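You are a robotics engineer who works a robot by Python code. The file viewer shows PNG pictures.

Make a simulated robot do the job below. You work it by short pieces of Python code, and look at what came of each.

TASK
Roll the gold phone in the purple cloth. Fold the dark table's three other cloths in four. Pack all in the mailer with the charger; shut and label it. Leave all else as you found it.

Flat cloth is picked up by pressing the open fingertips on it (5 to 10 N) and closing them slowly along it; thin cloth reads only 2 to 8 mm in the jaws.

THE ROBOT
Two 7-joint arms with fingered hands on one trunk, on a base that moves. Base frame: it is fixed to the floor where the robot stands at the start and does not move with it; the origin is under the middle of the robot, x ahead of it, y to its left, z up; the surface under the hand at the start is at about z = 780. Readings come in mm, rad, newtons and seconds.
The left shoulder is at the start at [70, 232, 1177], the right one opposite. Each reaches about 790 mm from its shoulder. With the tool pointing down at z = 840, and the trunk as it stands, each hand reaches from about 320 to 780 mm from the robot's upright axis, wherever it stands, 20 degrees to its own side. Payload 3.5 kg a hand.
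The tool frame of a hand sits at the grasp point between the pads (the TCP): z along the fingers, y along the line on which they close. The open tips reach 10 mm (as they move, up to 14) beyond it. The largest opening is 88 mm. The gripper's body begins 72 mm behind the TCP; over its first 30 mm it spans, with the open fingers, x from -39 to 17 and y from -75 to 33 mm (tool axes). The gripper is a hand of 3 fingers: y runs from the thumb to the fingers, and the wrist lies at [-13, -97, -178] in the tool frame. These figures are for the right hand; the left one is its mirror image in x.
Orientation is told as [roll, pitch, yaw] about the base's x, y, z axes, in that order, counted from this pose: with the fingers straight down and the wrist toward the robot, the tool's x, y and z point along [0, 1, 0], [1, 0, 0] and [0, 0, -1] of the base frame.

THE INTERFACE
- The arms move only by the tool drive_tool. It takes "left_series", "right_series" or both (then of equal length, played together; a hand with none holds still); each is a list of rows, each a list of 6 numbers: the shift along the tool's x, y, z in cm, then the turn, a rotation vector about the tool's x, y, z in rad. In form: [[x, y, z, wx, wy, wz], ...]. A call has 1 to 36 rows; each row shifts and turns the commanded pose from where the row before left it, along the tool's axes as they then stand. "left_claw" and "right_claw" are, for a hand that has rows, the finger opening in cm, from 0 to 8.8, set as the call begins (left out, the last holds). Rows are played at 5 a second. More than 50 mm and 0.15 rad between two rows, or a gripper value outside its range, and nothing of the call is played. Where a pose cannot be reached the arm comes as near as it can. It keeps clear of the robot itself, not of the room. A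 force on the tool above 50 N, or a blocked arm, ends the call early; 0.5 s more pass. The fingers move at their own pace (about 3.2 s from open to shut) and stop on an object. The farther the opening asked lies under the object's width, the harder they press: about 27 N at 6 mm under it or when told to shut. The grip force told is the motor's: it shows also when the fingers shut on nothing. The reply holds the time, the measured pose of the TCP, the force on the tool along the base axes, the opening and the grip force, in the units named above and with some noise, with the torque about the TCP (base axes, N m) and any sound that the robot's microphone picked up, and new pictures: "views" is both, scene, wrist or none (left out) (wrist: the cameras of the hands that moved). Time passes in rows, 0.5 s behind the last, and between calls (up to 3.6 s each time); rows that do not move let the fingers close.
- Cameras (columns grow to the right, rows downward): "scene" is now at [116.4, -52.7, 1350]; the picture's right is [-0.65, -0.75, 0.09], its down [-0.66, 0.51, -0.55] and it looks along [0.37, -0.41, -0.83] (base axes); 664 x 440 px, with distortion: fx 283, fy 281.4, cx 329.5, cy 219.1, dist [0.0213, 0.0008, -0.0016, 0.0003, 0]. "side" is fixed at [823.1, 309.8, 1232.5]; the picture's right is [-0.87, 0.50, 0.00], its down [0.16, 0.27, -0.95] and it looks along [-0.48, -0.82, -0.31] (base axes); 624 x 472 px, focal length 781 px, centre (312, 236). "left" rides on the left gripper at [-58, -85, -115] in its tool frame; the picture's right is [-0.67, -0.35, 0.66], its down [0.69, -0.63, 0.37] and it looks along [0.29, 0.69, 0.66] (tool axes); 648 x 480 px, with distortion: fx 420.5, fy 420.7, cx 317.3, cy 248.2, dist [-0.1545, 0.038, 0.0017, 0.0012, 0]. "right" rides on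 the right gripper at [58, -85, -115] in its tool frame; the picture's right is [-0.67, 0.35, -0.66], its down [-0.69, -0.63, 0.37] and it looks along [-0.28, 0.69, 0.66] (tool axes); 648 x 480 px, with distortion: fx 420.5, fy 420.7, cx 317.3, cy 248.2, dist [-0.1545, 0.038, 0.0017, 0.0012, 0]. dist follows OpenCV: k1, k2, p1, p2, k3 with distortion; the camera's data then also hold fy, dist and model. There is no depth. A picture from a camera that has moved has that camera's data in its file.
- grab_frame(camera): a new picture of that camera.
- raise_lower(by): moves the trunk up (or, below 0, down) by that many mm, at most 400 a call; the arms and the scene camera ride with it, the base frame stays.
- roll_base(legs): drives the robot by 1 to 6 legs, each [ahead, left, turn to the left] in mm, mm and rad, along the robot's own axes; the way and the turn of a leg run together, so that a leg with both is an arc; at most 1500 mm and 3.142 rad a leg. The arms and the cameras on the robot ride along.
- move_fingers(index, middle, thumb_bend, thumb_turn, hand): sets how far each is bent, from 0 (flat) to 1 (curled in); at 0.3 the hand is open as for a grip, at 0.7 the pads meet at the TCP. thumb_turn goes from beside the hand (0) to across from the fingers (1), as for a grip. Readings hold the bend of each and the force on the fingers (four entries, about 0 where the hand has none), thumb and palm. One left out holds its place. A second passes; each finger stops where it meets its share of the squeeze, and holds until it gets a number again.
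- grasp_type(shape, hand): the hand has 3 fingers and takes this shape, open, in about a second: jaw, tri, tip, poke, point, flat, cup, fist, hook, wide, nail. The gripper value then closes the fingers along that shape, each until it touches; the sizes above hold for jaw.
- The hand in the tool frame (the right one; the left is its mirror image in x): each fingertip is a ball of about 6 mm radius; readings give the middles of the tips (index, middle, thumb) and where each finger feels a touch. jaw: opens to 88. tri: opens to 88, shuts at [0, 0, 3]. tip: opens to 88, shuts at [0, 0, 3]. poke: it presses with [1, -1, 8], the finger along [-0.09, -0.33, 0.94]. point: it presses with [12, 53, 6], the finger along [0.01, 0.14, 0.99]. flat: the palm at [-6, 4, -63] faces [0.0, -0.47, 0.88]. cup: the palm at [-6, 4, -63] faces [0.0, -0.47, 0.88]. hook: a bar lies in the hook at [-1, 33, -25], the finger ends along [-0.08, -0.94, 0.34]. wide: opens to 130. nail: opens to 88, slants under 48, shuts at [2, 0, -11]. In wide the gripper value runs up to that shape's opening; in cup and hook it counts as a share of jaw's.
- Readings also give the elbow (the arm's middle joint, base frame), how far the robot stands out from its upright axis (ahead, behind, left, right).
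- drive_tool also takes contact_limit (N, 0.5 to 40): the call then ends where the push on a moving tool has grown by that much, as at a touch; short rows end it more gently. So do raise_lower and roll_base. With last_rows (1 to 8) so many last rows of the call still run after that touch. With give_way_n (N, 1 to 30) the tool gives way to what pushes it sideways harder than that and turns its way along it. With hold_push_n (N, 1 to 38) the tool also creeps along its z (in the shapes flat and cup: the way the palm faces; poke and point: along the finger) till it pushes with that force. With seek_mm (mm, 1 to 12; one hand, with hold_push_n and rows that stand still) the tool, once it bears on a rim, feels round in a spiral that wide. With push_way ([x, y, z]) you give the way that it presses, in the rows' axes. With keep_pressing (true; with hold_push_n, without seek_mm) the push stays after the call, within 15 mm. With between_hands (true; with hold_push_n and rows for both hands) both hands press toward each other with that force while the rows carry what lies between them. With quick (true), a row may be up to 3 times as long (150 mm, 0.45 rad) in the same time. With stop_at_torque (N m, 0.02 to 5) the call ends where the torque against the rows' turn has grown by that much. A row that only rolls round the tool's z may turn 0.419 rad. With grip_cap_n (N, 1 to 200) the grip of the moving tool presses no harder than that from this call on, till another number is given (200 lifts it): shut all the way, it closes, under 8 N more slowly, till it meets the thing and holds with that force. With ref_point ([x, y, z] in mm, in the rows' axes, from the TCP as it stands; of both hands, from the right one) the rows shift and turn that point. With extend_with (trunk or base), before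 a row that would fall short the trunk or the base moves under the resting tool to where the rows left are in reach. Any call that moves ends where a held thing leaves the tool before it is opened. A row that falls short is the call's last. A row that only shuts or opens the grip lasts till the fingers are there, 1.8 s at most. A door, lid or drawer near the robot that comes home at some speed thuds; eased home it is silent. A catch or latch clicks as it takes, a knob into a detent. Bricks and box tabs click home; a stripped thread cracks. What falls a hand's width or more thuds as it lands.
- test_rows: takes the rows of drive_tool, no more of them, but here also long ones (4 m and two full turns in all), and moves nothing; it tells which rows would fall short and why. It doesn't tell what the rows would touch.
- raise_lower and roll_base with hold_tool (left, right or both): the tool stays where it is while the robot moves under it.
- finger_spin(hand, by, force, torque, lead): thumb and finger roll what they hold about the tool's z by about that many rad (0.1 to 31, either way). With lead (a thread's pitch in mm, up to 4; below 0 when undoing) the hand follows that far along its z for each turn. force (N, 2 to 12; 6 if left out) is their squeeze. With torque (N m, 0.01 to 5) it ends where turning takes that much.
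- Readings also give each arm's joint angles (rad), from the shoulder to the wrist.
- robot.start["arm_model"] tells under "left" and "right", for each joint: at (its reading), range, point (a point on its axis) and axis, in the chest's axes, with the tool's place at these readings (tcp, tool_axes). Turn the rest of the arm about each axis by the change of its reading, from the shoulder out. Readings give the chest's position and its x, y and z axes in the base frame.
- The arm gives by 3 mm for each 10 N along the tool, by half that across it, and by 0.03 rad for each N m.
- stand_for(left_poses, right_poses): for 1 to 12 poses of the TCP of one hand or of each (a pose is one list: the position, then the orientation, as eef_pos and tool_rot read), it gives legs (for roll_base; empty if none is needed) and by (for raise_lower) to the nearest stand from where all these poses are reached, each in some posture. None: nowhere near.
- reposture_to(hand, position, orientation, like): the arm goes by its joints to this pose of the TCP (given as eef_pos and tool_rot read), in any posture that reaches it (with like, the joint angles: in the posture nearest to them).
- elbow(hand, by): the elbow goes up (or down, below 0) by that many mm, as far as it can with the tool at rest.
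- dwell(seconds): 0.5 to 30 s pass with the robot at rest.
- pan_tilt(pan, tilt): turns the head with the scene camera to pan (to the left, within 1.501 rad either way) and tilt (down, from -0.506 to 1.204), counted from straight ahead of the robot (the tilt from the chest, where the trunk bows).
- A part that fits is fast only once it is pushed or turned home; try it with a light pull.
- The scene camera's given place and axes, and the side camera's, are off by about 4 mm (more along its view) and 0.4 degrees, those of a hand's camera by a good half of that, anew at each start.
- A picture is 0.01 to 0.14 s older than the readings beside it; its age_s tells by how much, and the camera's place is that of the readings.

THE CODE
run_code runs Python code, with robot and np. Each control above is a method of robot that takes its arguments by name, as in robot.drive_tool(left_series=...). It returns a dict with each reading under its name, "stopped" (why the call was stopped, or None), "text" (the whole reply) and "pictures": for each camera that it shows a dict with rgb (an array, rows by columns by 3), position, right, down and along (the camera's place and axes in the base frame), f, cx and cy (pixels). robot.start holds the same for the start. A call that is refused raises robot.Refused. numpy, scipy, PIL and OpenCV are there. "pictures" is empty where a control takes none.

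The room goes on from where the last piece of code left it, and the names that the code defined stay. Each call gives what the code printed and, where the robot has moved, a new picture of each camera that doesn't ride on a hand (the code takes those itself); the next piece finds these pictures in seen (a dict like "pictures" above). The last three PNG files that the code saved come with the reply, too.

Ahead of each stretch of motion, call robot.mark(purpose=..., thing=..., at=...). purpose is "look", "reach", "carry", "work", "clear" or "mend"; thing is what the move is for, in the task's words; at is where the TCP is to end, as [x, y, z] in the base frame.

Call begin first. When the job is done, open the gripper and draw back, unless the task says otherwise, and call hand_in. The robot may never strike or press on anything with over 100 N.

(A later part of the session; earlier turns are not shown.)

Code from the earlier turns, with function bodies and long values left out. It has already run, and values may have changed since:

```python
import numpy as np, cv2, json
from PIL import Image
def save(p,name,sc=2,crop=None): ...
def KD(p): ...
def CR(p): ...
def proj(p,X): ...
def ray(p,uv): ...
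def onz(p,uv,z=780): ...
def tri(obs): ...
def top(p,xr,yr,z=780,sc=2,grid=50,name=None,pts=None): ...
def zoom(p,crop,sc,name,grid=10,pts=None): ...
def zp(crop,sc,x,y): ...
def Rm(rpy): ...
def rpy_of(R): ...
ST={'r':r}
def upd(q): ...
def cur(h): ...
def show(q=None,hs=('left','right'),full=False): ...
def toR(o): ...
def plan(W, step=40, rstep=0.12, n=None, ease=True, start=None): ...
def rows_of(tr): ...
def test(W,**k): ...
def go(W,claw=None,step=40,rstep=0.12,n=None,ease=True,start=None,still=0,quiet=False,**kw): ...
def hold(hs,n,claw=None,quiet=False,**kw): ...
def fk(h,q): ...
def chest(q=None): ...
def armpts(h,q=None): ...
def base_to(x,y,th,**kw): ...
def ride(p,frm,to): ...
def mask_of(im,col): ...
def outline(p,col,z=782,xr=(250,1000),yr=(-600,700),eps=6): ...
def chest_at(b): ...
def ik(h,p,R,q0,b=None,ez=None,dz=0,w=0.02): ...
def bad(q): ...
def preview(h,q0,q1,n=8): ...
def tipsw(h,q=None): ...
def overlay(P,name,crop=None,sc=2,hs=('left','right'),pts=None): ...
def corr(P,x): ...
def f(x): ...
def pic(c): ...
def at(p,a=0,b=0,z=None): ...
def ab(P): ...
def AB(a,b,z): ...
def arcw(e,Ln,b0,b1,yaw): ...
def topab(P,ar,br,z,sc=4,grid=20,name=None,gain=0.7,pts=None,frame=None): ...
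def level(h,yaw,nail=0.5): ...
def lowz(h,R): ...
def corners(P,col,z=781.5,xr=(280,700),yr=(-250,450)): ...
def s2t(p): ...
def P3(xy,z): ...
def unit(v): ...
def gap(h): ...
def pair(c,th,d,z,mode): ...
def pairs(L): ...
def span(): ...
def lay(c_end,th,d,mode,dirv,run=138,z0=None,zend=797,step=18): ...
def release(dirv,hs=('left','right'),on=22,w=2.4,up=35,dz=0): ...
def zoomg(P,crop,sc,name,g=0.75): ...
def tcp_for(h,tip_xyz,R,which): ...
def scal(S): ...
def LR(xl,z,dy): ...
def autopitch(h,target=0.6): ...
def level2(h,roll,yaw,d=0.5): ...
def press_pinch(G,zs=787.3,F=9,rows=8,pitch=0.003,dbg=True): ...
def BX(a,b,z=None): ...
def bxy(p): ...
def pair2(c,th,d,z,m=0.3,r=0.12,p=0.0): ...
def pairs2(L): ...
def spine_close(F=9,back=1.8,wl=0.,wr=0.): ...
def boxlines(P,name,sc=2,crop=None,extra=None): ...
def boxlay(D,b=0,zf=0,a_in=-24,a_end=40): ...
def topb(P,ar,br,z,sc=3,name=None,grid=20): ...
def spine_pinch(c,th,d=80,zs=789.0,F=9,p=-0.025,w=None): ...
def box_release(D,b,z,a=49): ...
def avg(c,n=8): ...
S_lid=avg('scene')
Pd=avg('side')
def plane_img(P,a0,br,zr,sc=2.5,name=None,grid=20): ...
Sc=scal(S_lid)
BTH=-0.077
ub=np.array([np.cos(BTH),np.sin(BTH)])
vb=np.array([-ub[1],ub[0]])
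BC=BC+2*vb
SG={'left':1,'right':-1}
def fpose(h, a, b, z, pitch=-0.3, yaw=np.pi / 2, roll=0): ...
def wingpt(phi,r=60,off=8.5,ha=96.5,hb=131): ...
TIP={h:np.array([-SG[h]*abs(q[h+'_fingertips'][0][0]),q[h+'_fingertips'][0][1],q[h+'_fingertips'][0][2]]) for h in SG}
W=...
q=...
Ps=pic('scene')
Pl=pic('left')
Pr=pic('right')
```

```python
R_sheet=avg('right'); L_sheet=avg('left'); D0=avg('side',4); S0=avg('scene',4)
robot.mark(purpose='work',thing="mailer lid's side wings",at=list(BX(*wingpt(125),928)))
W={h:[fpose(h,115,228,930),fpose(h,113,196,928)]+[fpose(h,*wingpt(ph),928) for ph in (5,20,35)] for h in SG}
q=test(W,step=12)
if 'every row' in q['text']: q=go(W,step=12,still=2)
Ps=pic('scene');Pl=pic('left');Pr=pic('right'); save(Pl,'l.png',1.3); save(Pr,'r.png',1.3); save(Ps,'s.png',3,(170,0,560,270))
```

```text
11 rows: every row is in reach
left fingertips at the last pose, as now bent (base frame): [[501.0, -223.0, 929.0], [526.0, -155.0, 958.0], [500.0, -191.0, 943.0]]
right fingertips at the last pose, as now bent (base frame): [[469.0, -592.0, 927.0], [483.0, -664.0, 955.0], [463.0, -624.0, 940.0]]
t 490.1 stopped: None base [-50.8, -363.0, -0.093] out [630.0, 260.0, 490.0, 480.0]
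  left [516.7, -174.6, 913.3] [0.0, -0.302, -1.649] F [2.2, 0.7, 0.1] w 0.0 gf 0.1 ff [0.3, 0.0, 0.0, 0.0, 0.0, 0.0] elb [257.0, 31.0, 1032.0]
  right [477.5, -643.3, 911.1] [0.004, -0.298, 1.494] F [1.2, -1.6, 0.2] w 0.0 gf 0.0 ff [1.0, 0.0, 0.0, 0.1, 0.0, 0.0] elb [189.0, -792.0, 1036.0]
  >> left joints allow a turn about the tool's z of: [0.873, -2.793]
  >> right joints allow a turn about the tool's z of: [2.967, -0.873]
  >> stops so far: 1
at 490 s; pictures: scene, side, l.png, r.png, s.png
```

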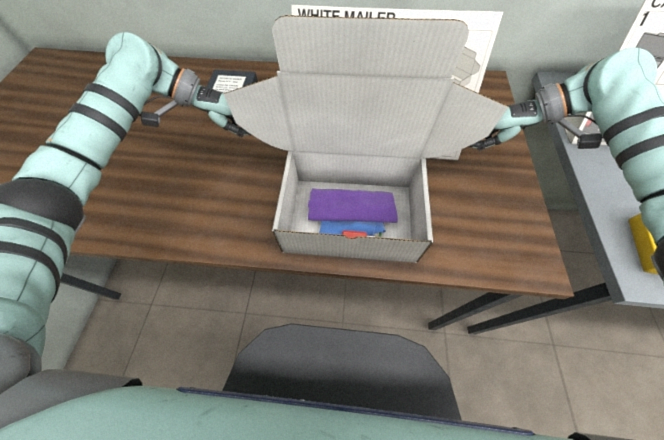

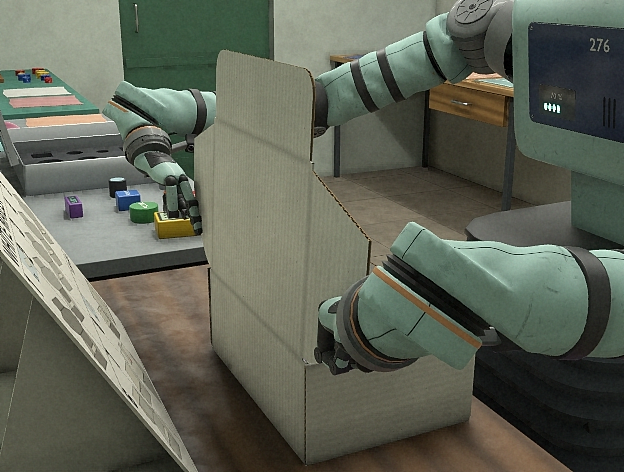

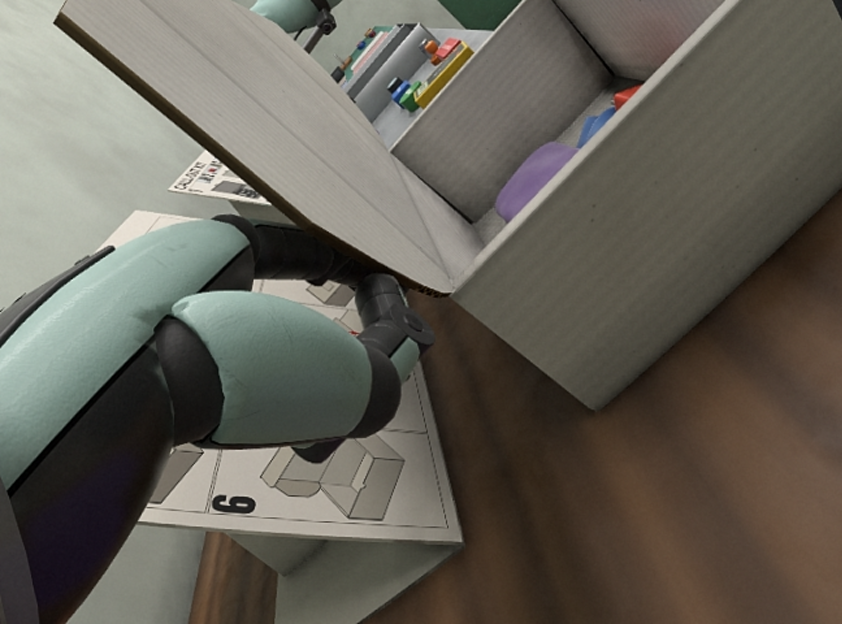

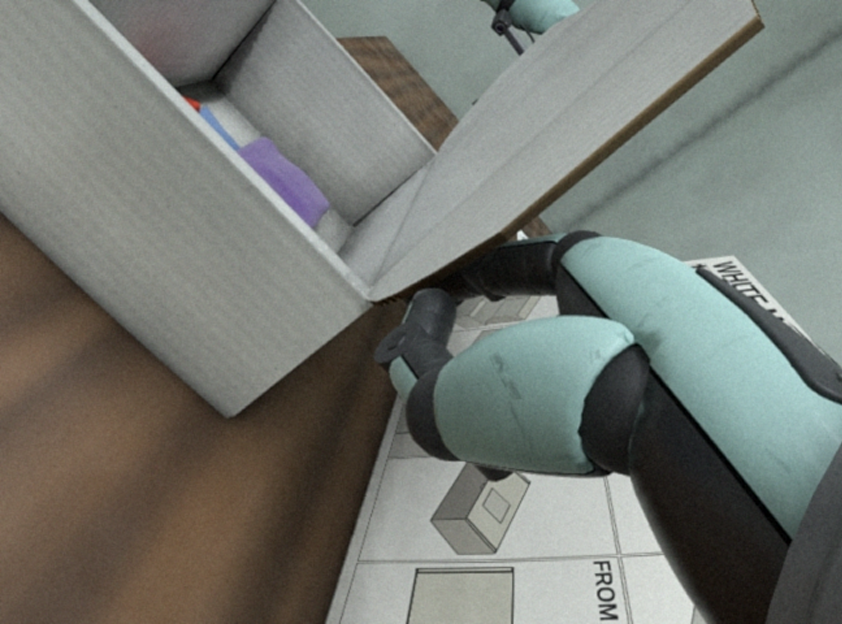

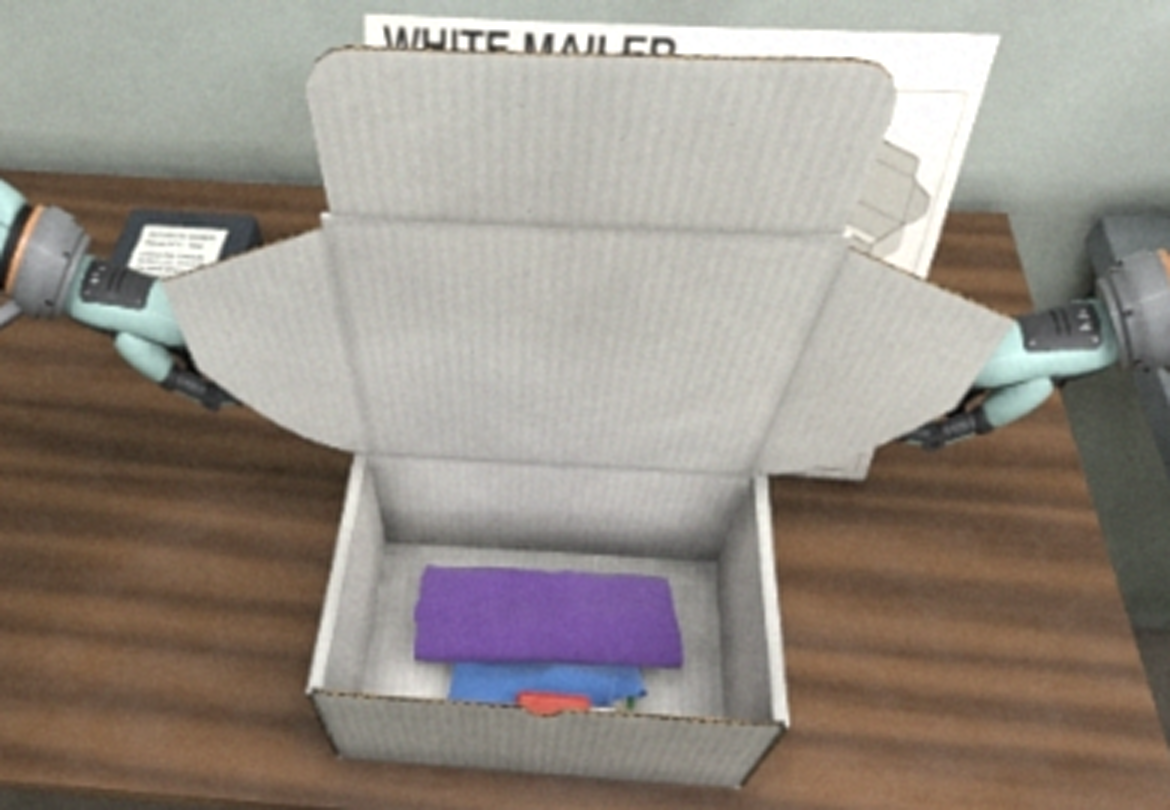

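```python
Pd=avg('side',4); Sc=scal(avg('scene',4))
def sp(x,y): return (170+(x+0.5)/3-0.5,(y+0.5)/3-0.5)
for nm,u1,u2 in [('Ltip top',(370,241),sp(163,283)),('Lroot top',(316,171),sp(323,228)),('Lhinge',(304,362),sp(354,453)),('Rtip top',(195,141),sp(1012,321)),('Rhinge',(209,268),sp(768,476))]:
    X,e=tri([(Pd,u1),(Sc,u2)]); print(nm,bxy(X),X[2],e)
print('L',[bxy(p).tolist() for p in onz(Pl,np.array([(595,410)])/1.3,781)],[bxy(p).tolist() for p in onz(L_sheet,np.array([(568,332),(804,104)])/1.3,781)])
print('R',[bxy(p).tolist() for p in onz(Pr,np.array([(230,418)])/1.3,781)],[bxy(p).tolist() for p in onz(R_sheet,np.array([(249,334),(13,105)])/1.3,781)])
for h in SG:
    for yw in (2.6,2.4,2.2):
        for pt in (0,0.25):
            print(h,yw,pt,ik(h,BX(62,SG[h]*211,1012),(0,pt,BTH-SG[h]*yw),ST['r'][h+'_joint angles']))
```

```text
Ltip top [ 52.7 226.3] 1032.5 [0.4, 0.4]
Lroot top [ 54.2 130.9] 1069.3 [0.1, 0.1]
Lhinge [ 69.7 142.5] 887.8 [2.3, 2.3]
Rtip top [  54.2 -227.7] 1030.9 [0.5, 0.5]
Rhinge [  68.9 -145.4] 885.3 [0.5, 0.5]
L [[71.3, 140.3]] [[98.8, 139.6], [-97.6, 139.7]]
R [[69.9, -145.1]] [[96.4, -144.8], [-101.3, -142.2]]
left 2.6 0 {'q': array([ 1.39,  0.82, -0.92,  1.14,  2.86, -2.44, -0.94]), 'err': 18.3, 'rerr': 0.099, 'elb': array([ 322.,  -21., 1141.]), 'wr': array([ 566., -168., 1181.]), 'mg': np.float64(0.0), 'j': 5}
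left 2.6 0.25 {'q': array([ 1.4 ,  0.85, -0.89,  1.26,  2.75, -2.47, -0.85]), 'err': 0.0, 'rerr': 0.0, 'elb': array([ 321.,  -15., 1149.]), 'wr': array([ 545., -185., 1208.]), 'mg': np.float64(0.11), 'j': 5}
left 2.4 0 {'q': array([ 1.34,  0.81, -0.8 ,  1.11,  2.86, -2.46, -0.75]), 'err': 8.1, 'rerr': 0.043, 'elb': array([ 320.,  -18., 1131.]), 'wr': array([ 569., -149., 1186.]), 'mg': np.float64(0.0), 'j': 5}
left 2.4 0.25 {'q': array([ 1.37,  0.86, -0.84,  1.29,  2.67, -2.38, -0.73]), 'err': 0.0, 'rerr': 0.0, 'elb': array([ 317.,   -8., 1143.]), 'wr': array([ 542., -176., 1208.]), 'mg': np.float64(0.19), 'j': 5}
left 2.2 0 {'q': array([ 1.32,  0.85, -0.77,  1.13,  2.82, -2.35, -0.67]), 'err': 0.0, 'rerr': 0.0, 'elb': array([ 315.,   -7., 1130.]), 'wr': array([ 567., -131., 1190.]), 'mg': np.float64(0.05), 'j': 5}
left 2.2 0.25 {'q': array([ 1.33,  0.88, -0.79,  1.32,  2.59, -2.28, -0.6 ]), 'err': 0.0, 'rerr': 0.0, 'elb': array([ 3.130e+02, -1.000e+00,  1.137e+03]), 'wr': array([ 536., -167., 1208.]), 'mg': np.float64(0.27), 'j': 5}
right 2.6 0 {'q': array([ 1.4 ,  0.8 , -0.93,  1.09,  2.86, -2.47, -0.97]), 'err': 19.6, 'rerr': 0.107, 'elb': array([ 258., -750., 1143.]), 'wr': array([ 527., -655., 1180.]), 'mg': np.float64(0.0), 'j': 5}
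right 2.6 0.25 {'q': array([ 1.42,  0.83, -0.9 ,  1.21,  2.76, -2.5 , -0.89]), 'err': 0.0, 'rerr': 0.0, 'elb': array([ 255., -756., 1152.]), 'wr': array([ 510., -636., 1208.]), 'mg': np.float64(0.1), 'j': 5}
right 2.4 0 {'q': array([ 1.36,  0.79, -0.8 ,  1.06,  2.86, -2.49, -0.78]), 'err': 9.8, 'rerr': 0.053, 'elb': array([ 256., -752., 1133.]), 'wr': array([ 527., -674., 1185.]), 'mg': np.float64(0.0), 'j': 5}
right 2.4 0.25 {'q': array([ 1.38,  0.84, -0.85,  1.24,  2.68, -2.4 , -0.77]), 'err': 0.0, 'rerr': 0.0, 'elb': array([ 251., -762., 1145.]), 'wr': array([ 505., -645., 1208.]), 'mg': np.float64(0.18), 'j': 5}
right 2.2 0 {'q': array([ 1.35,  0.82, -0.79,  1.06,  2.84, -2.39, -0.7 ]), 'err': 0.0, 'rerr': 0.0, 'elb': array([ 250., -761., 1135.]), 'wr': array([ 524., -693., 1190.]), 'mg': np.float64(0.02), 'j': 5}
right 2.2 0.25 {'q': array([ 1.35,  0.86, -0.8 ,  1.27,  2.6 , -2.31, -0.64]), 'err': 0.0, 'rerr': 0.0, 'elb': array([ 245., -769., 1139.]), 'wr': array([ 499., -653., 1208.]), 'mg': np.float64(0.26), 'j': 5}
at 490 s; pictures: none, as the robot has not moved
```

```python
robot.mark(purpose='mend',thing="mailer lid's side wings",at=list(BX(70,200,1070)))
W={h:[fpose(h,84,192,945),fpose(h,88,200,1020,-0.1,1.75),fpose(h,72,185,1075,0.1,2.03)] for h in SG}
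q=test(W,step=30)
if 'every row' in q['text']:
    q=go(W,step=30)
    q=upd(robot.grasp_type(shape='jaw',hand='left')); q=upd(robot.grasp_type(shape='jaw',hand='right')); show(q,full=True)
Ps=avg('scene',4);Pl=pic('left');Pr=pic('right');Pd=avg('side',4); save(Pl,'l.png',1.3); save(Pr,'r.png',1.3); save(Ps,'s.png',3,(170,0,560,270))
```

```text
8 rows: every row is in reach
left fingertips at the last pose, as now bent (base frame): [[501.0, -225.0, 1075.0], [547.0, -188.0, 1129.0], [512.0, -201.0, 1101.0]]
right fingertips at the last pose, as now bent (base frame): [[472.0, -593.0, 1074.0], [511.0, -636.0, 1128.0], [479.0, -617.0, 1098.0]]
t 492.3 stopped: None base [-50.8, -363.0, -0.093] out [680.0, 260.0, 430.0, 420.0]
  left [539.5, -184.6, 1080.8] [-0.003, 0.099, -2.107] F [-0.2, 1.4, -1.1] w 80.6 gf 0.1 ff [0.0, 0.0, 0.1, 0.0, 0.0, 0.1] elb [327.0, -36.0, 1181.0]
  right [504.0, -637.2, 1079.5] [-0.002, 0.103, 1.955] F [-0.1, 0.7, 0.0] w 80.6 gf 0.0 ff [0.1, 0.0, 0.0, 0.0, 0.0, 0.0] elb [267.0, -734.0, 1184.0]
  >> left joints allow a turn about the tool's z of: [0.0, -3.84]
  >> right joints allow a turn about the tool's z of: [3.84, 0.0]
  >> stops so far: 1
t 494.1 stopped: None base [-50.8, -363.0, -0.093] out [680.0, 260.0, 430.0, 420.0]
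  left [539.4, -184.6, 1080.7] [-0.002, 0.1, -2.105] F [-0.3, 1.3, -1.1] w 82.4 gf 0.0 ff [0.0, 0.0, 0.1, 0.0, 0.0, 0.0] elb [327.0, -36.0, 1181.0]
     tips [[-5.9, 50.3, 1.7], [9.9, 50.0, 3.1], [0.0, -50.6, 0.6]] q [1.517, 0.808, -0.754, 0.892, 2.812, -2.491, -0.497]
  right [504.0, -637.4, 1079.6] [-0.002, 0.101, 1.953] F [-0.6, 0.3, 0.2] w 82.2 gf 0.0 ff [0.1, 0.1, 0.0, 0.0, 0.0, 0.0] elb [267.0, -734.0, 1184.0]
     tips [[4.9, 48.1, 3.6], [-9.4, 44.3, 3.7], [1.9, -46.9, 2.1]] q [1.543, 0.771, -0.757, 0.815, 2.817, -2.534, -0.531]
  >> stops so far: 1
at 494 s; pictures: scene, side, l.png, r.png, s.png
```

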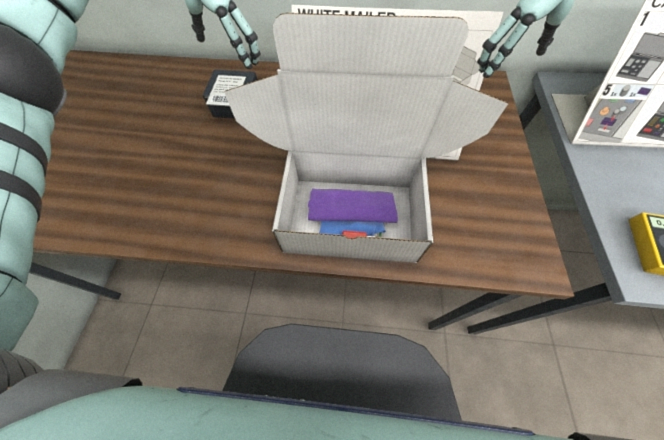

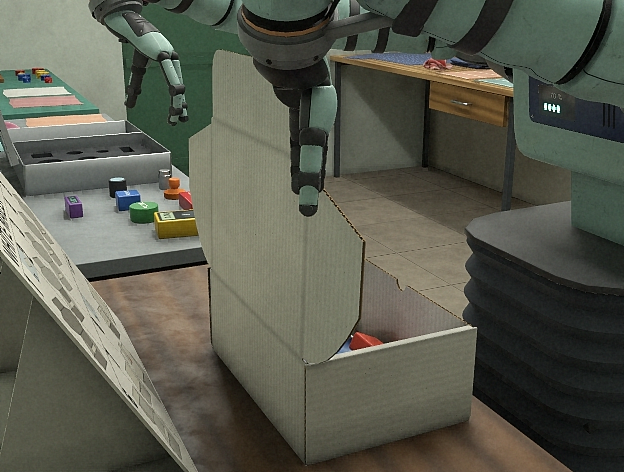

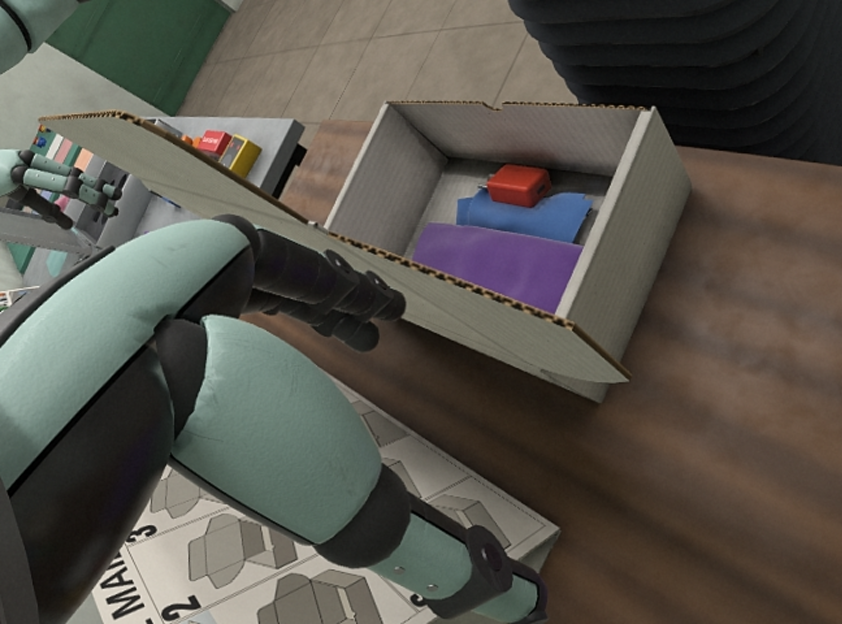

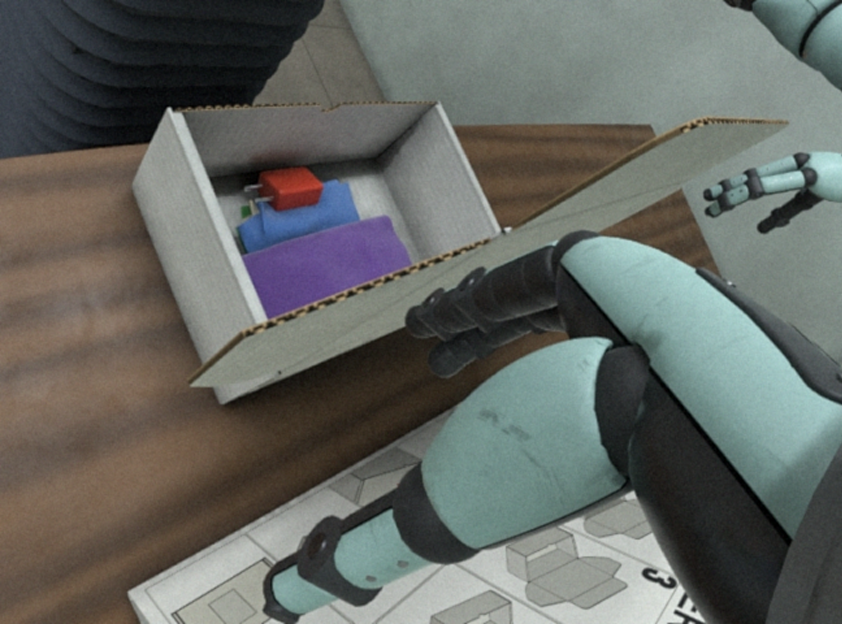

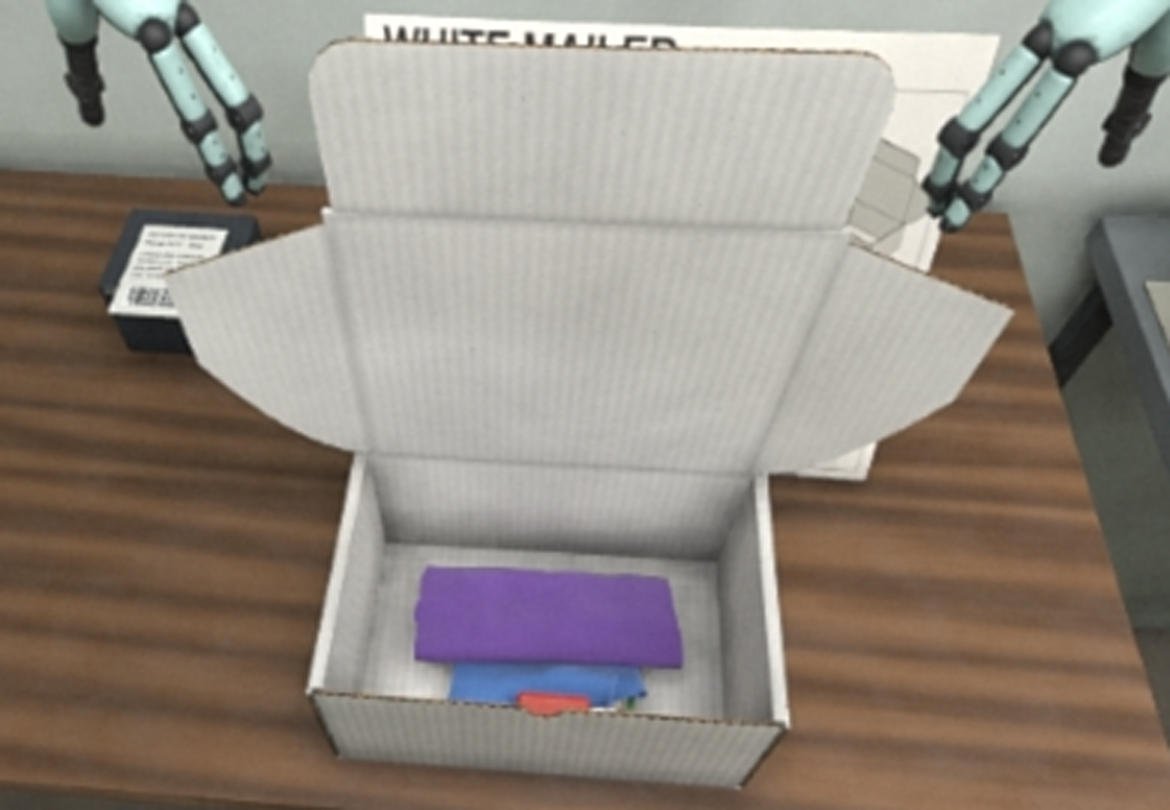

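```python
Sc=scal(Ps); s=1.3
def hp(x,y): return ((x+0.5)/s-0.5,(y+0.5)/s-0.5)
PT={}
for nm,o in [('Ltip top',[(Pl,hp(571,323)),(Sc,sp(165,273)),(Pd,(363,240))]),('Ltip bot',[(Pl,hp(630,379)),(Sc,sp(198,362))]),('Lroot',[(Pl,hp(325,229)),(Sc,sp(325,225))]),
             ('Rtip top',[(Pr,hp(243,332)),(Sc,sp(1014,313))]),('Rtip bot',[(Pr,hp(190,384)),(Sc,sp(957,399))]),('Rroot',[(Pr,hp(493,238)),(Sc,sp(851,243))]),
             ('NL',[(Pl,hp(654,107)),(Sc,sp(308,690))]),('NR',[(Pr,hp(168,108)),(Sc,sp(789,725))]),('notch',[(Pl,hp(497,109)),(Pr,hp(327,110))])]:
    X,e=tri(o); PT[nm]=X; print(nm,bxy(X),X[2],e)
print('floor corners',bxy(onz(Pl,[hp(601,404)],781)[0]),bxy(onz(Pl,[hp(692,186)],781)[0]),bxy(onz(Pr,[hp(221,405)],781)[0]),bxy(onz(Pr,[hp(132,188)],781)[0]))
for h in SG: print(h,[bxy(t).tolist() for t in tipsw(h)])
```

```text
Ltip top [ 58.7 225.7] 1034.4 [0.4, 0.3, 0.6]
Ltip bot [ 62.5 228.2] 969.3 [0.8, 0.8]
Lroot [ 58.4 128.4] 1072.0 [3.6, 3.6]
Rtip top [  58.1 -228.9] 1031.8 [0.7, 0.7]
Rtip bot [  62.1 -230.8] 968.0 [0.3, 0.3]
Rroot [  59.3 -130.5] 1070.6 [2.0, 2.0]
NL [-123.   142.2] 893.3 [0.6, 0.6]
NR [-125.1 -143.2] 891.4 [3.2, 3.2]
notch [-122.    -1.7] 883.8 [0.6, 0.6]
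floor corners [ 71.8 142. ] [-124.9  141.3] [  69.7 -146.5] [-126.  -145.2]
left [[78.6, 184.0], [93.0, 177.5], [128.2, 271.4]]
right [[80.0, -187.6], [94.5, -184.7], [124.5, -270.9]]
at 494 s; pictures: none, as the robot has not moved
```

```python
BC0=BC.copy(); BC=BC-27.5*ub-1.5*vb
def fork(h,phi,psi,w,rt,ot,z,ac,pitch=0.05,hb=130.5):
    p=np.radians(phi); s_=np.radians(psi)
    d=np.array([-np.sin(p),np.cos(p)]); n=np.array([np.cos(p),np.sin(p)]); y=np.array([np.cos(s_),np.sin(s_)])
    T=np.array([ac,hb])+rt*d+ot*n+(w/2+6.5)*y
    return (BX(T[0],SG[h]*T[1],z),(0,pitch,BTH+SG[h]*s_))
W={h:[fork(h,0,-116,58,84,12.5,1085,86,0.08),fork(h,0,-116,58,84,12.5,1068,86,0.06)] for h in SG}
q=test({h:W[h]+[fork(h,0,-116,58,84,12.5,1021,86.5),fork(h,45,-64.5,58,82,7.5,1021,90)] for h in SG})
if 'every row' in q['text']:
    q=go(W,step=20,claw={'left':5.8,'right':5.8},still=1)
for h in SG: print(h,[bxy(t).tolist() for t in tipsw(h)],tipsw(h)[:,2].round())
Pl=pic('left');Pr=pic('right'); save(Pl,'l.png',1.3); save(Pr,'r.png',1.3)
```

```text
13 rows: every row is in reach
left fingertips at the last pose, as now bent (base frame): [[467.0, -293.0, 1016.0], [481.0, -287.0, 1015.0], [436.0, -198.0, 1022.0]]
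right fingertips at the last pose, as now bent (base frame): [[448.0, -523.0, 1015.0], [458.0, -533.0, 1014.0], [403.0, -607.0, 1021.0]]
t 495.8 stopped: None base [-50.8, -363.0, -0.093] out [630.0, 260.0, 460.0, 460.0]
  left [485.5, -226.2, 1068.2] [0.004, 0.064, -2.105] F [-0.7, 0.5, 1.9] w 57.0 gf 0.1 ff [0.0, 0.0, 0.0, 0.1, 0.0, 0.0] elb [314.0, -6.0, 1151.0]
  right [457.1, -589.8, 1067.9] [-0.002, 0.061, 1.946] F [0.0, 0.3, 0.2] w 59.6 gf 0.1 ff [0.1, 0.0, 0.1, 0.0, 0.1, 0.0] elb [247.0, -767.0, 1152.0]
  >> left joints allow a turn about the tool's z of: [0.0, -3.665]
  >> right joints allow a turn about the tool's z of: [3.665, 0.0]
  >> stops so far: 1
left [[62.9, 153.2], [76.5, 146.3], [98.8, 213.5]] [1063. 1063. 1068.]
right [[62.5, -153.2], [75.5, -146.6], [98.9, -214.4]] [1062. 1062. 1067.]
at 496 s; pictures: scene, side, l.png, r.png
```

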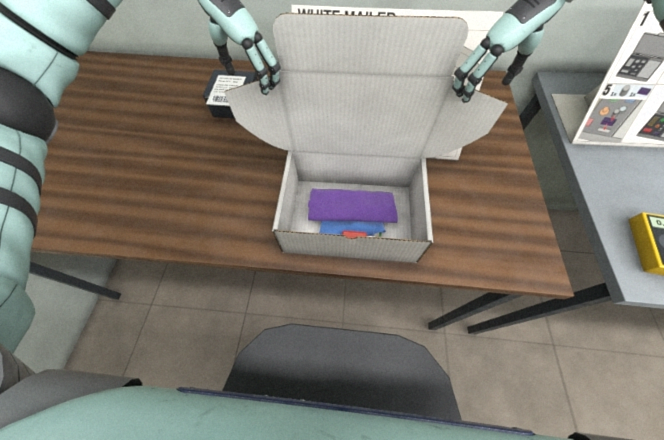

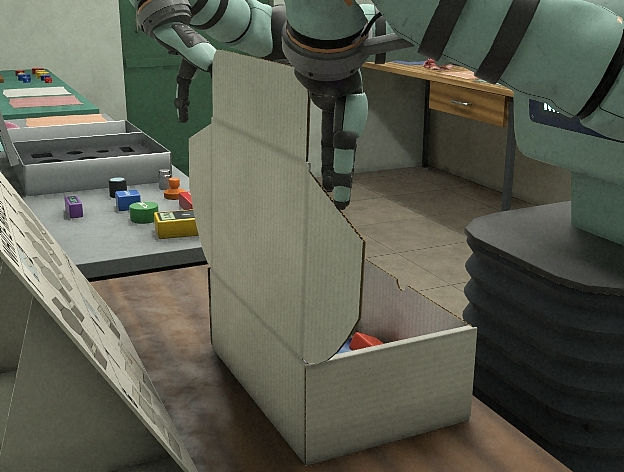

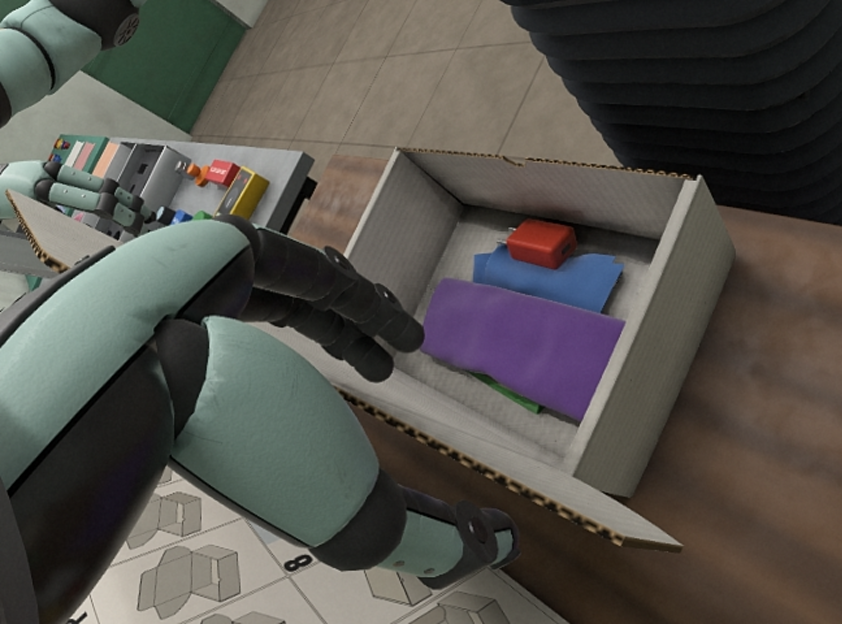

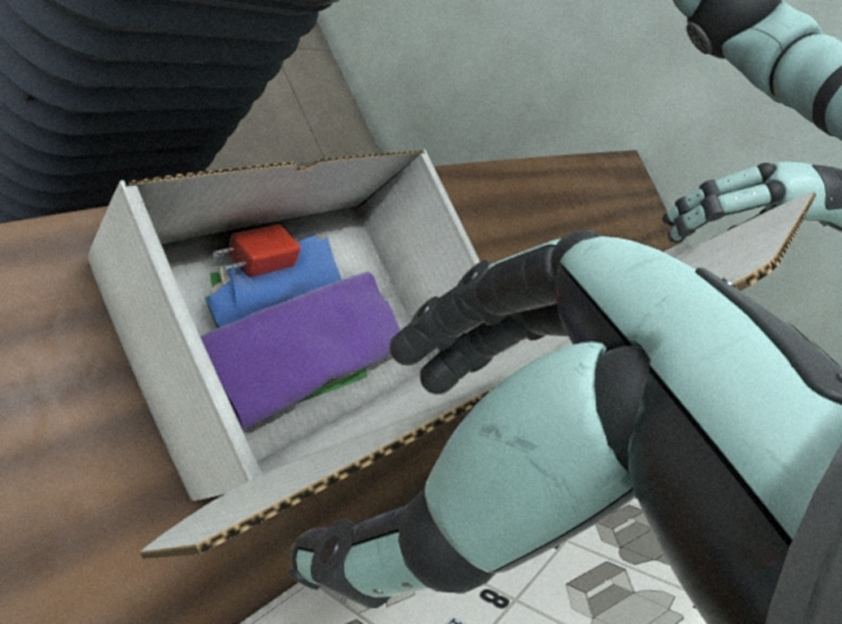

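```python
robot.mark(purpose='work',thing="mailer lid's side wings",at=list(BX(25,130,1021)))
W={h:[fork(h,0,-116,58,84,10,1055,86,0.05),fork(h,0,-115,58,84,9.5,1022,86.5,0.03)] for h in SG}
q=go(W,step=14)
Pl=pic('left'); save(Pl,'l0.png',1.0)
if not bad(q) and max(abs(q[h+'_wrist_force'][2]) for h in SG)<4:
    W={h:[fork(h,ph,ph-109.5,58,84-ph*0.05,7.5,1021,87+ph*0.07,0.02) for ph in (0,15,30,45)] for h in SG}
    q=test(W,rstep=0.08)
    if 'every row' in q['text']: q=go(W,step=8,rstep=0.08,still=2)
Ps=pic('scene');Pl=pic('left');Pr=pic('right'); save(Pl,'l.png',1.3); save(Pr,'r.png',1.3)
```

```text
t 497.1 stopped: None base [-50.8, -363.0, -0.093] out [630.0, 260.0, 470.0, 460.0]
  left [483.3, -225.6, 1022.1] [-0.005, 0.026, -2.082] F [-1.9, 0.5, 2.3] w 57.2 gf 0.0 ff [0.0, 0.0, 0.1, 0.0, 0.2, 0.0] elb [308.0, -1.0, 1117.0]
  right [455.5, -589.3, 1022.0] [-0.003, 0.031, 1.932] F [0.2, 0.8, 0.3] w 59.8 gf 0.0 ff [0.1, 0.1, 0.0, 0.1, 0.0, 0.0] elb [240.0, -771.0, 1118.0]
  >> left joints allow a turn about the tool's z of: [0.175, -3.665]
  >> right joints allow a turn about the tool's z of: [2.967, -0.175]
  >> stops so far: 1
14 rows: every row is in reach
left fingertips at the last pose, as now bent (base frame): [[462.0, -279.0, 1016.0], [476.0, -273.0, 1017.0], [441.0, -211.0, 1019.0]]
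right fingertips at the last pose, as now bent (base frame): [[442.0, -534.0, 1016.0], [454.0, -541.0, 1016.0], [411.0, -598.0, 1018.0]]
t 500.6 stopped: None base [-50.8, -363.0, -0.093] out [540.0, 260.0, 520.0, 520.0]
  left [454.2, -244.4, 1020.1] [0.0, 0.014, -1.209] F [1.1, 1.2, 1.5] w 56.0 gf 0.5 ff [0.0, 2.1, 0.0, 0.0, 1.8, 0.0] elb [264.0, 60.0, 1099.0]
  right [429.0, -566.7, 1020.8] [0.002, 0.023, 1.054] F [-1.3, -1.4, 0.1] w 55.6 gf 0.4 ff [0.0, 1.4, 0.0, 0.0, 1.7, 0.0] elb [185.0, -827.0, 1102.0]
  >> left joints allow a turn about the tool's z of: [1.222, -1.92]
  >> right joints allow a turn about the tool's z of: [2.793, -1.047]
  >> stops so far: 1
at 501 s; pictures: scene, side, l0.png, l.png, r.png
```

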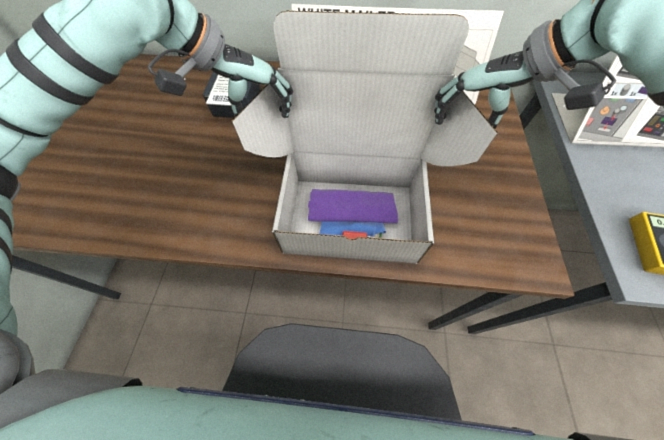

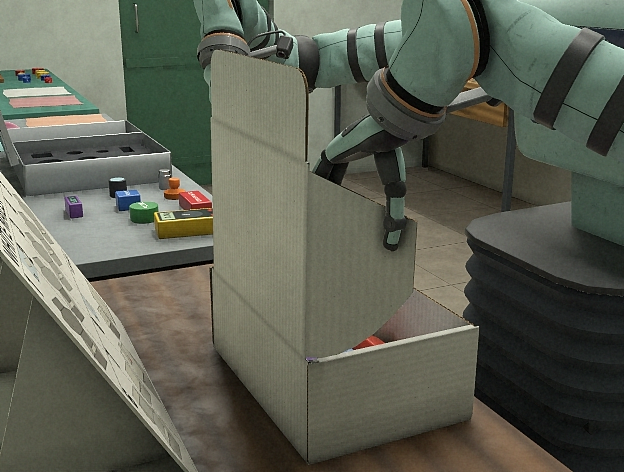

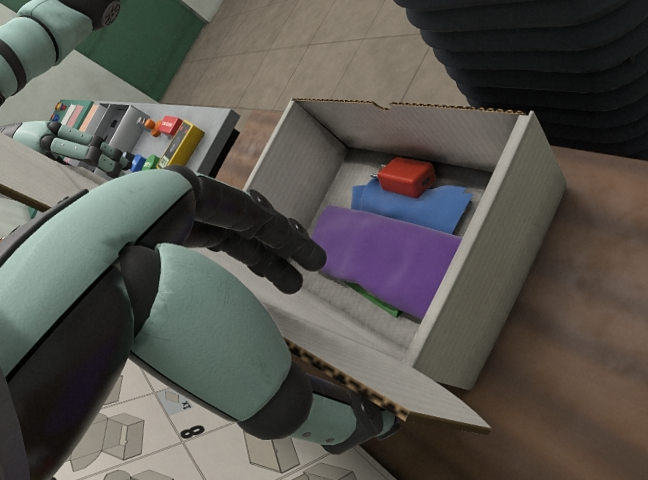

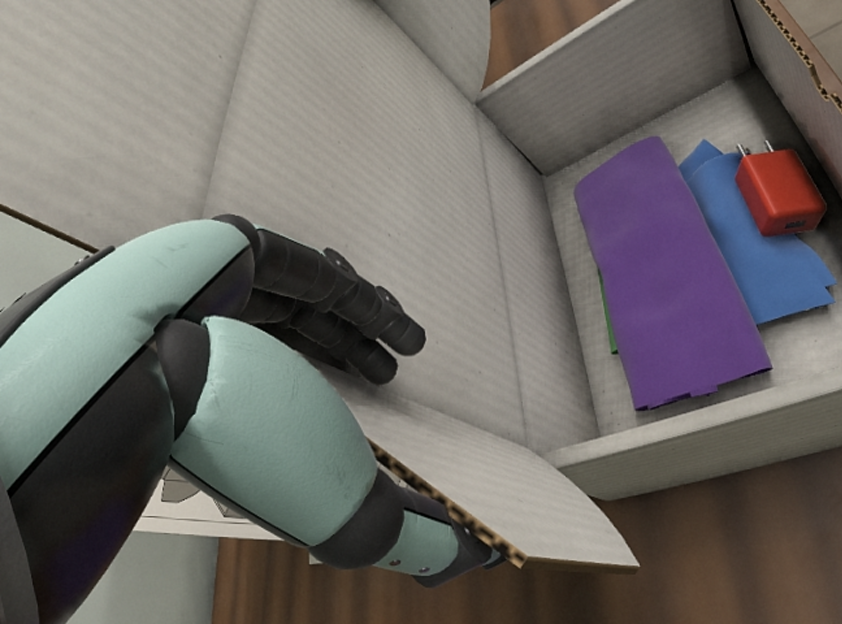

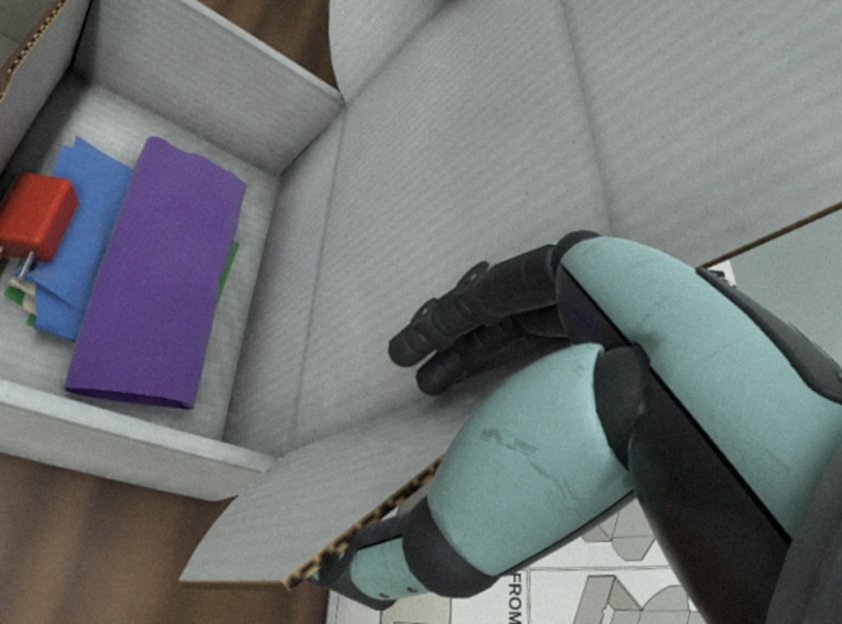

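```python
def wingstate():
    Pl=pic('left');Pr=pic('right');Ps=pic('scene');Pd=pic('side'); return Pl,Pr,Ps,Pd
W={h:[fork(h,ph,ps,57,r,7.5,1018,ac,0.02) for ph,ps,r,ac in ((60,-62,79,91),(80,-64,76,92),(100,-68,76,93),(118,-70,76,93))] for h in SG}
q=test(W,step=9)
if 'every row' in q['text']: q=go(W,step=9,still=3)
Pl,Pr,Ps,Pd=wingstate(); save(Pl,'l.png',1.3); save(Pr,'r.png',1.3); save(Ps,'s.png',3,(170,0,560,270))
```

```text
14 rows: every row is in reach
left fingertips at the last pose, as now bent (base frame): [[434.0, -370.0, 1013.0], [447.0, -366.0, 1014.0], [422.0, -302.0, 1015.0]]
right fingertips at the last pose, as now bent (base frame): [[428.0, -440.0, 1013.0], [440.0, -445.0, 1013.0], [406.0, -505.0, 1016.0]]
t 504.5 stopped: None base [-50.8, -363.0, -0.093] out [520.0, 260.0, 460.0, 460.0]
  left [429.2, -335.5, 1017.7] [0.002, 0.026, -1.295] F [-0.7, 3.4, 1.9] w 57.2 gf 0.1 ff [0.0, 0.0, 0.0, 0.0, 1.3, 0.0] elb [302.0, 0.0, 1094.0]
  right [418.3, -472.8, 1017.4] [0.007, 0.017, 1.133] F [-1.0, -2.5, 0.3] w 57.2 gf 0.1 ff [0.1, 0.0, 0.0, 0.0, 1.2, 0.1] elb [228.0, -778.0, 1094.0]
  >> left joints allow a turn about the tool's z of: [1.222, -2.618]
  >> right joints allow a turn about the tool's z of: [2.618, -1.222]
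  >> stops so far: 1
at 504 s; pictures: scene, side, l.png, r.png, s.png
```

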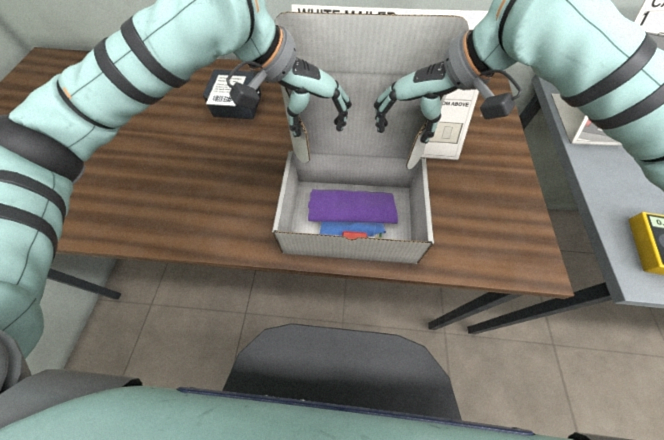

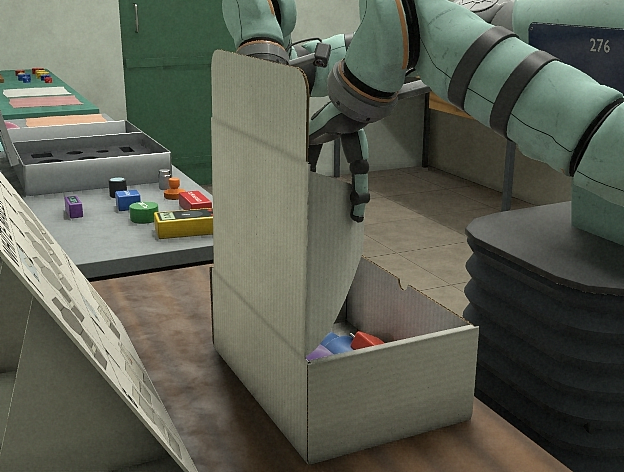

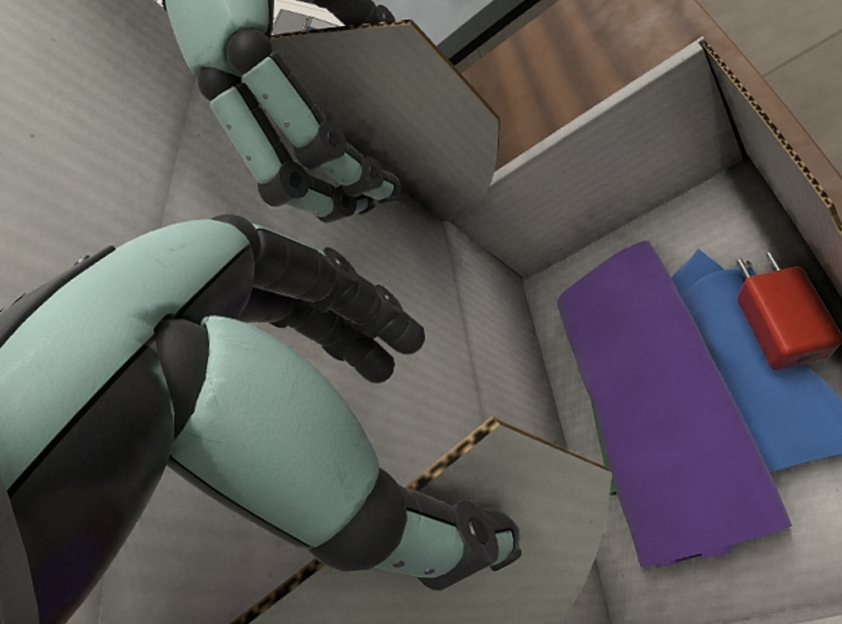

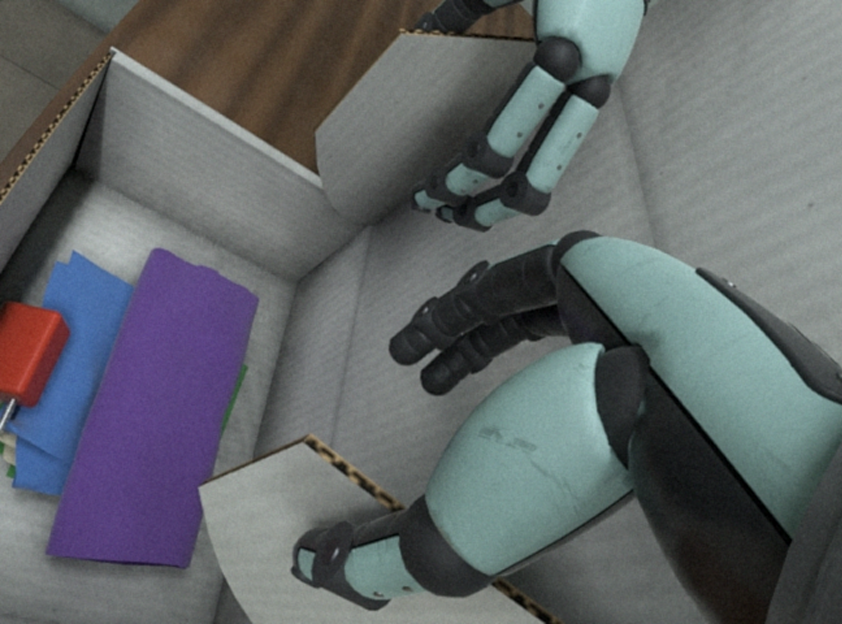

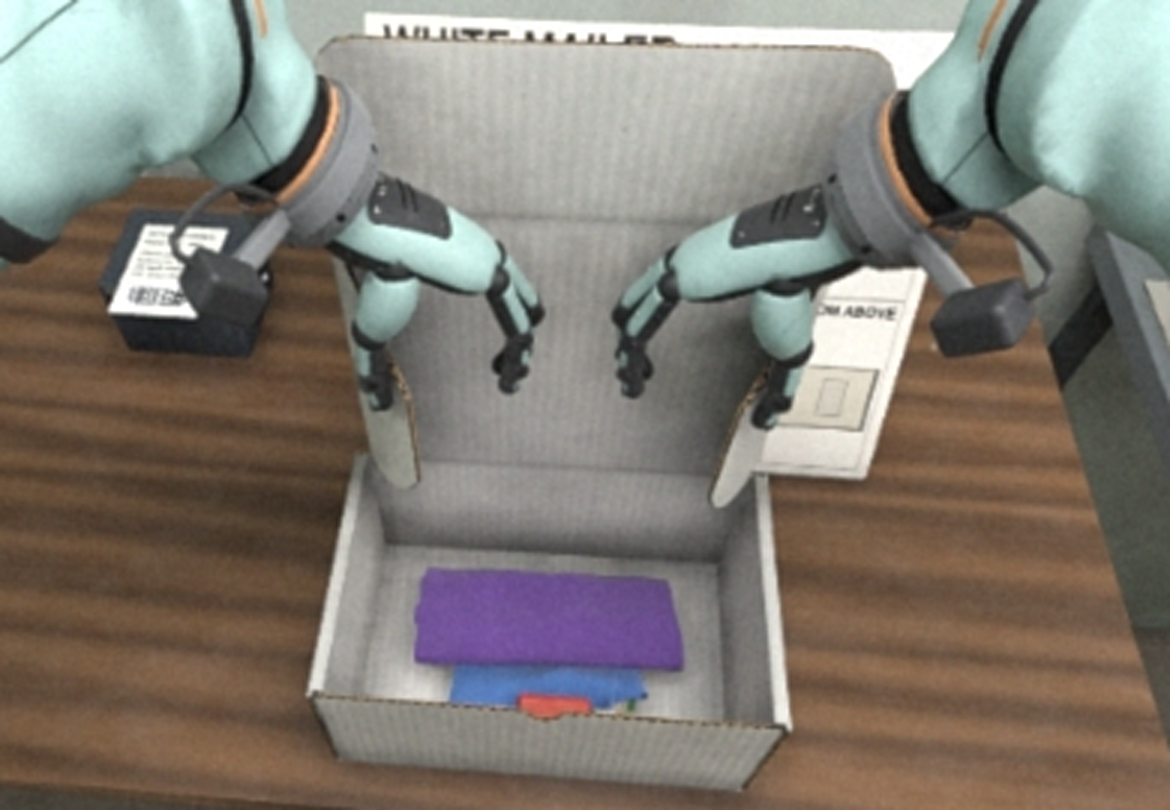

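```python
W={h:[fork(h,ph,ps,57,r,7.5,1018,ac,0.02) for ph,ps,r,ac in ((105,-75,75,93),(93,-82,74,93))] for h in SG}
q=test(W,step=10)
if 'every row' in q['text']: q=go(W,step=10,still=3)
Pl,Pr,Ps,Pd=wingstate(); save(Pl,'l.png',1.3); save(Pr,'r.png',1.3); save(Ps,'s.png',3,(170,0,560,270))
```

```text
4 rows: every row is in reach
left fingertips at the last pose, as now bent (base frame): [[417.0, -338.0, 1013.0], [431.0, -338.0, 1014.0], [418.0, -269.0, 1016.0]]
right fingertips at the last pose, as now bent (base frame): [[407.0, -467.0, 1013.0], [422.0, -470.0, 1014.0], [398.0, -537.0, 1017.0]]
t 506.4 stopped: None base [-50.8, -363.0, -0.093] out [520.0, 260.0, 480.0, 480.0]
  left [419.3, -304.2, 1017.6] [0.0, 0.016, -1.504] F [-0.7, 1.9, 1.3] w 57.4 gf 0.1 ff [0.0, 0.1, 0.0, 0.1, 0.6, 0.0] elb [289.0, 21.0, 1091.0]
  right [404.7, -502.4, 1018.1] [-0.007, 0.024, 1.36] F [-0.2, 0.2, 0.2] w 58.4 gf 0.1 ff [0.0, 0.1, 0.0, 0.1, 0.8, 0.1] elb [216.0, -794.0, 1093.0]
  >> left joints allow a turn about the tool's z of: [1.047, -2.967]
  >> right joints allow a turn about the tool's z of: [2.967, -1.047]
  >> stops so far: 1
at 506 s; pictures: scene, side, l.png, r.png, s.png
```

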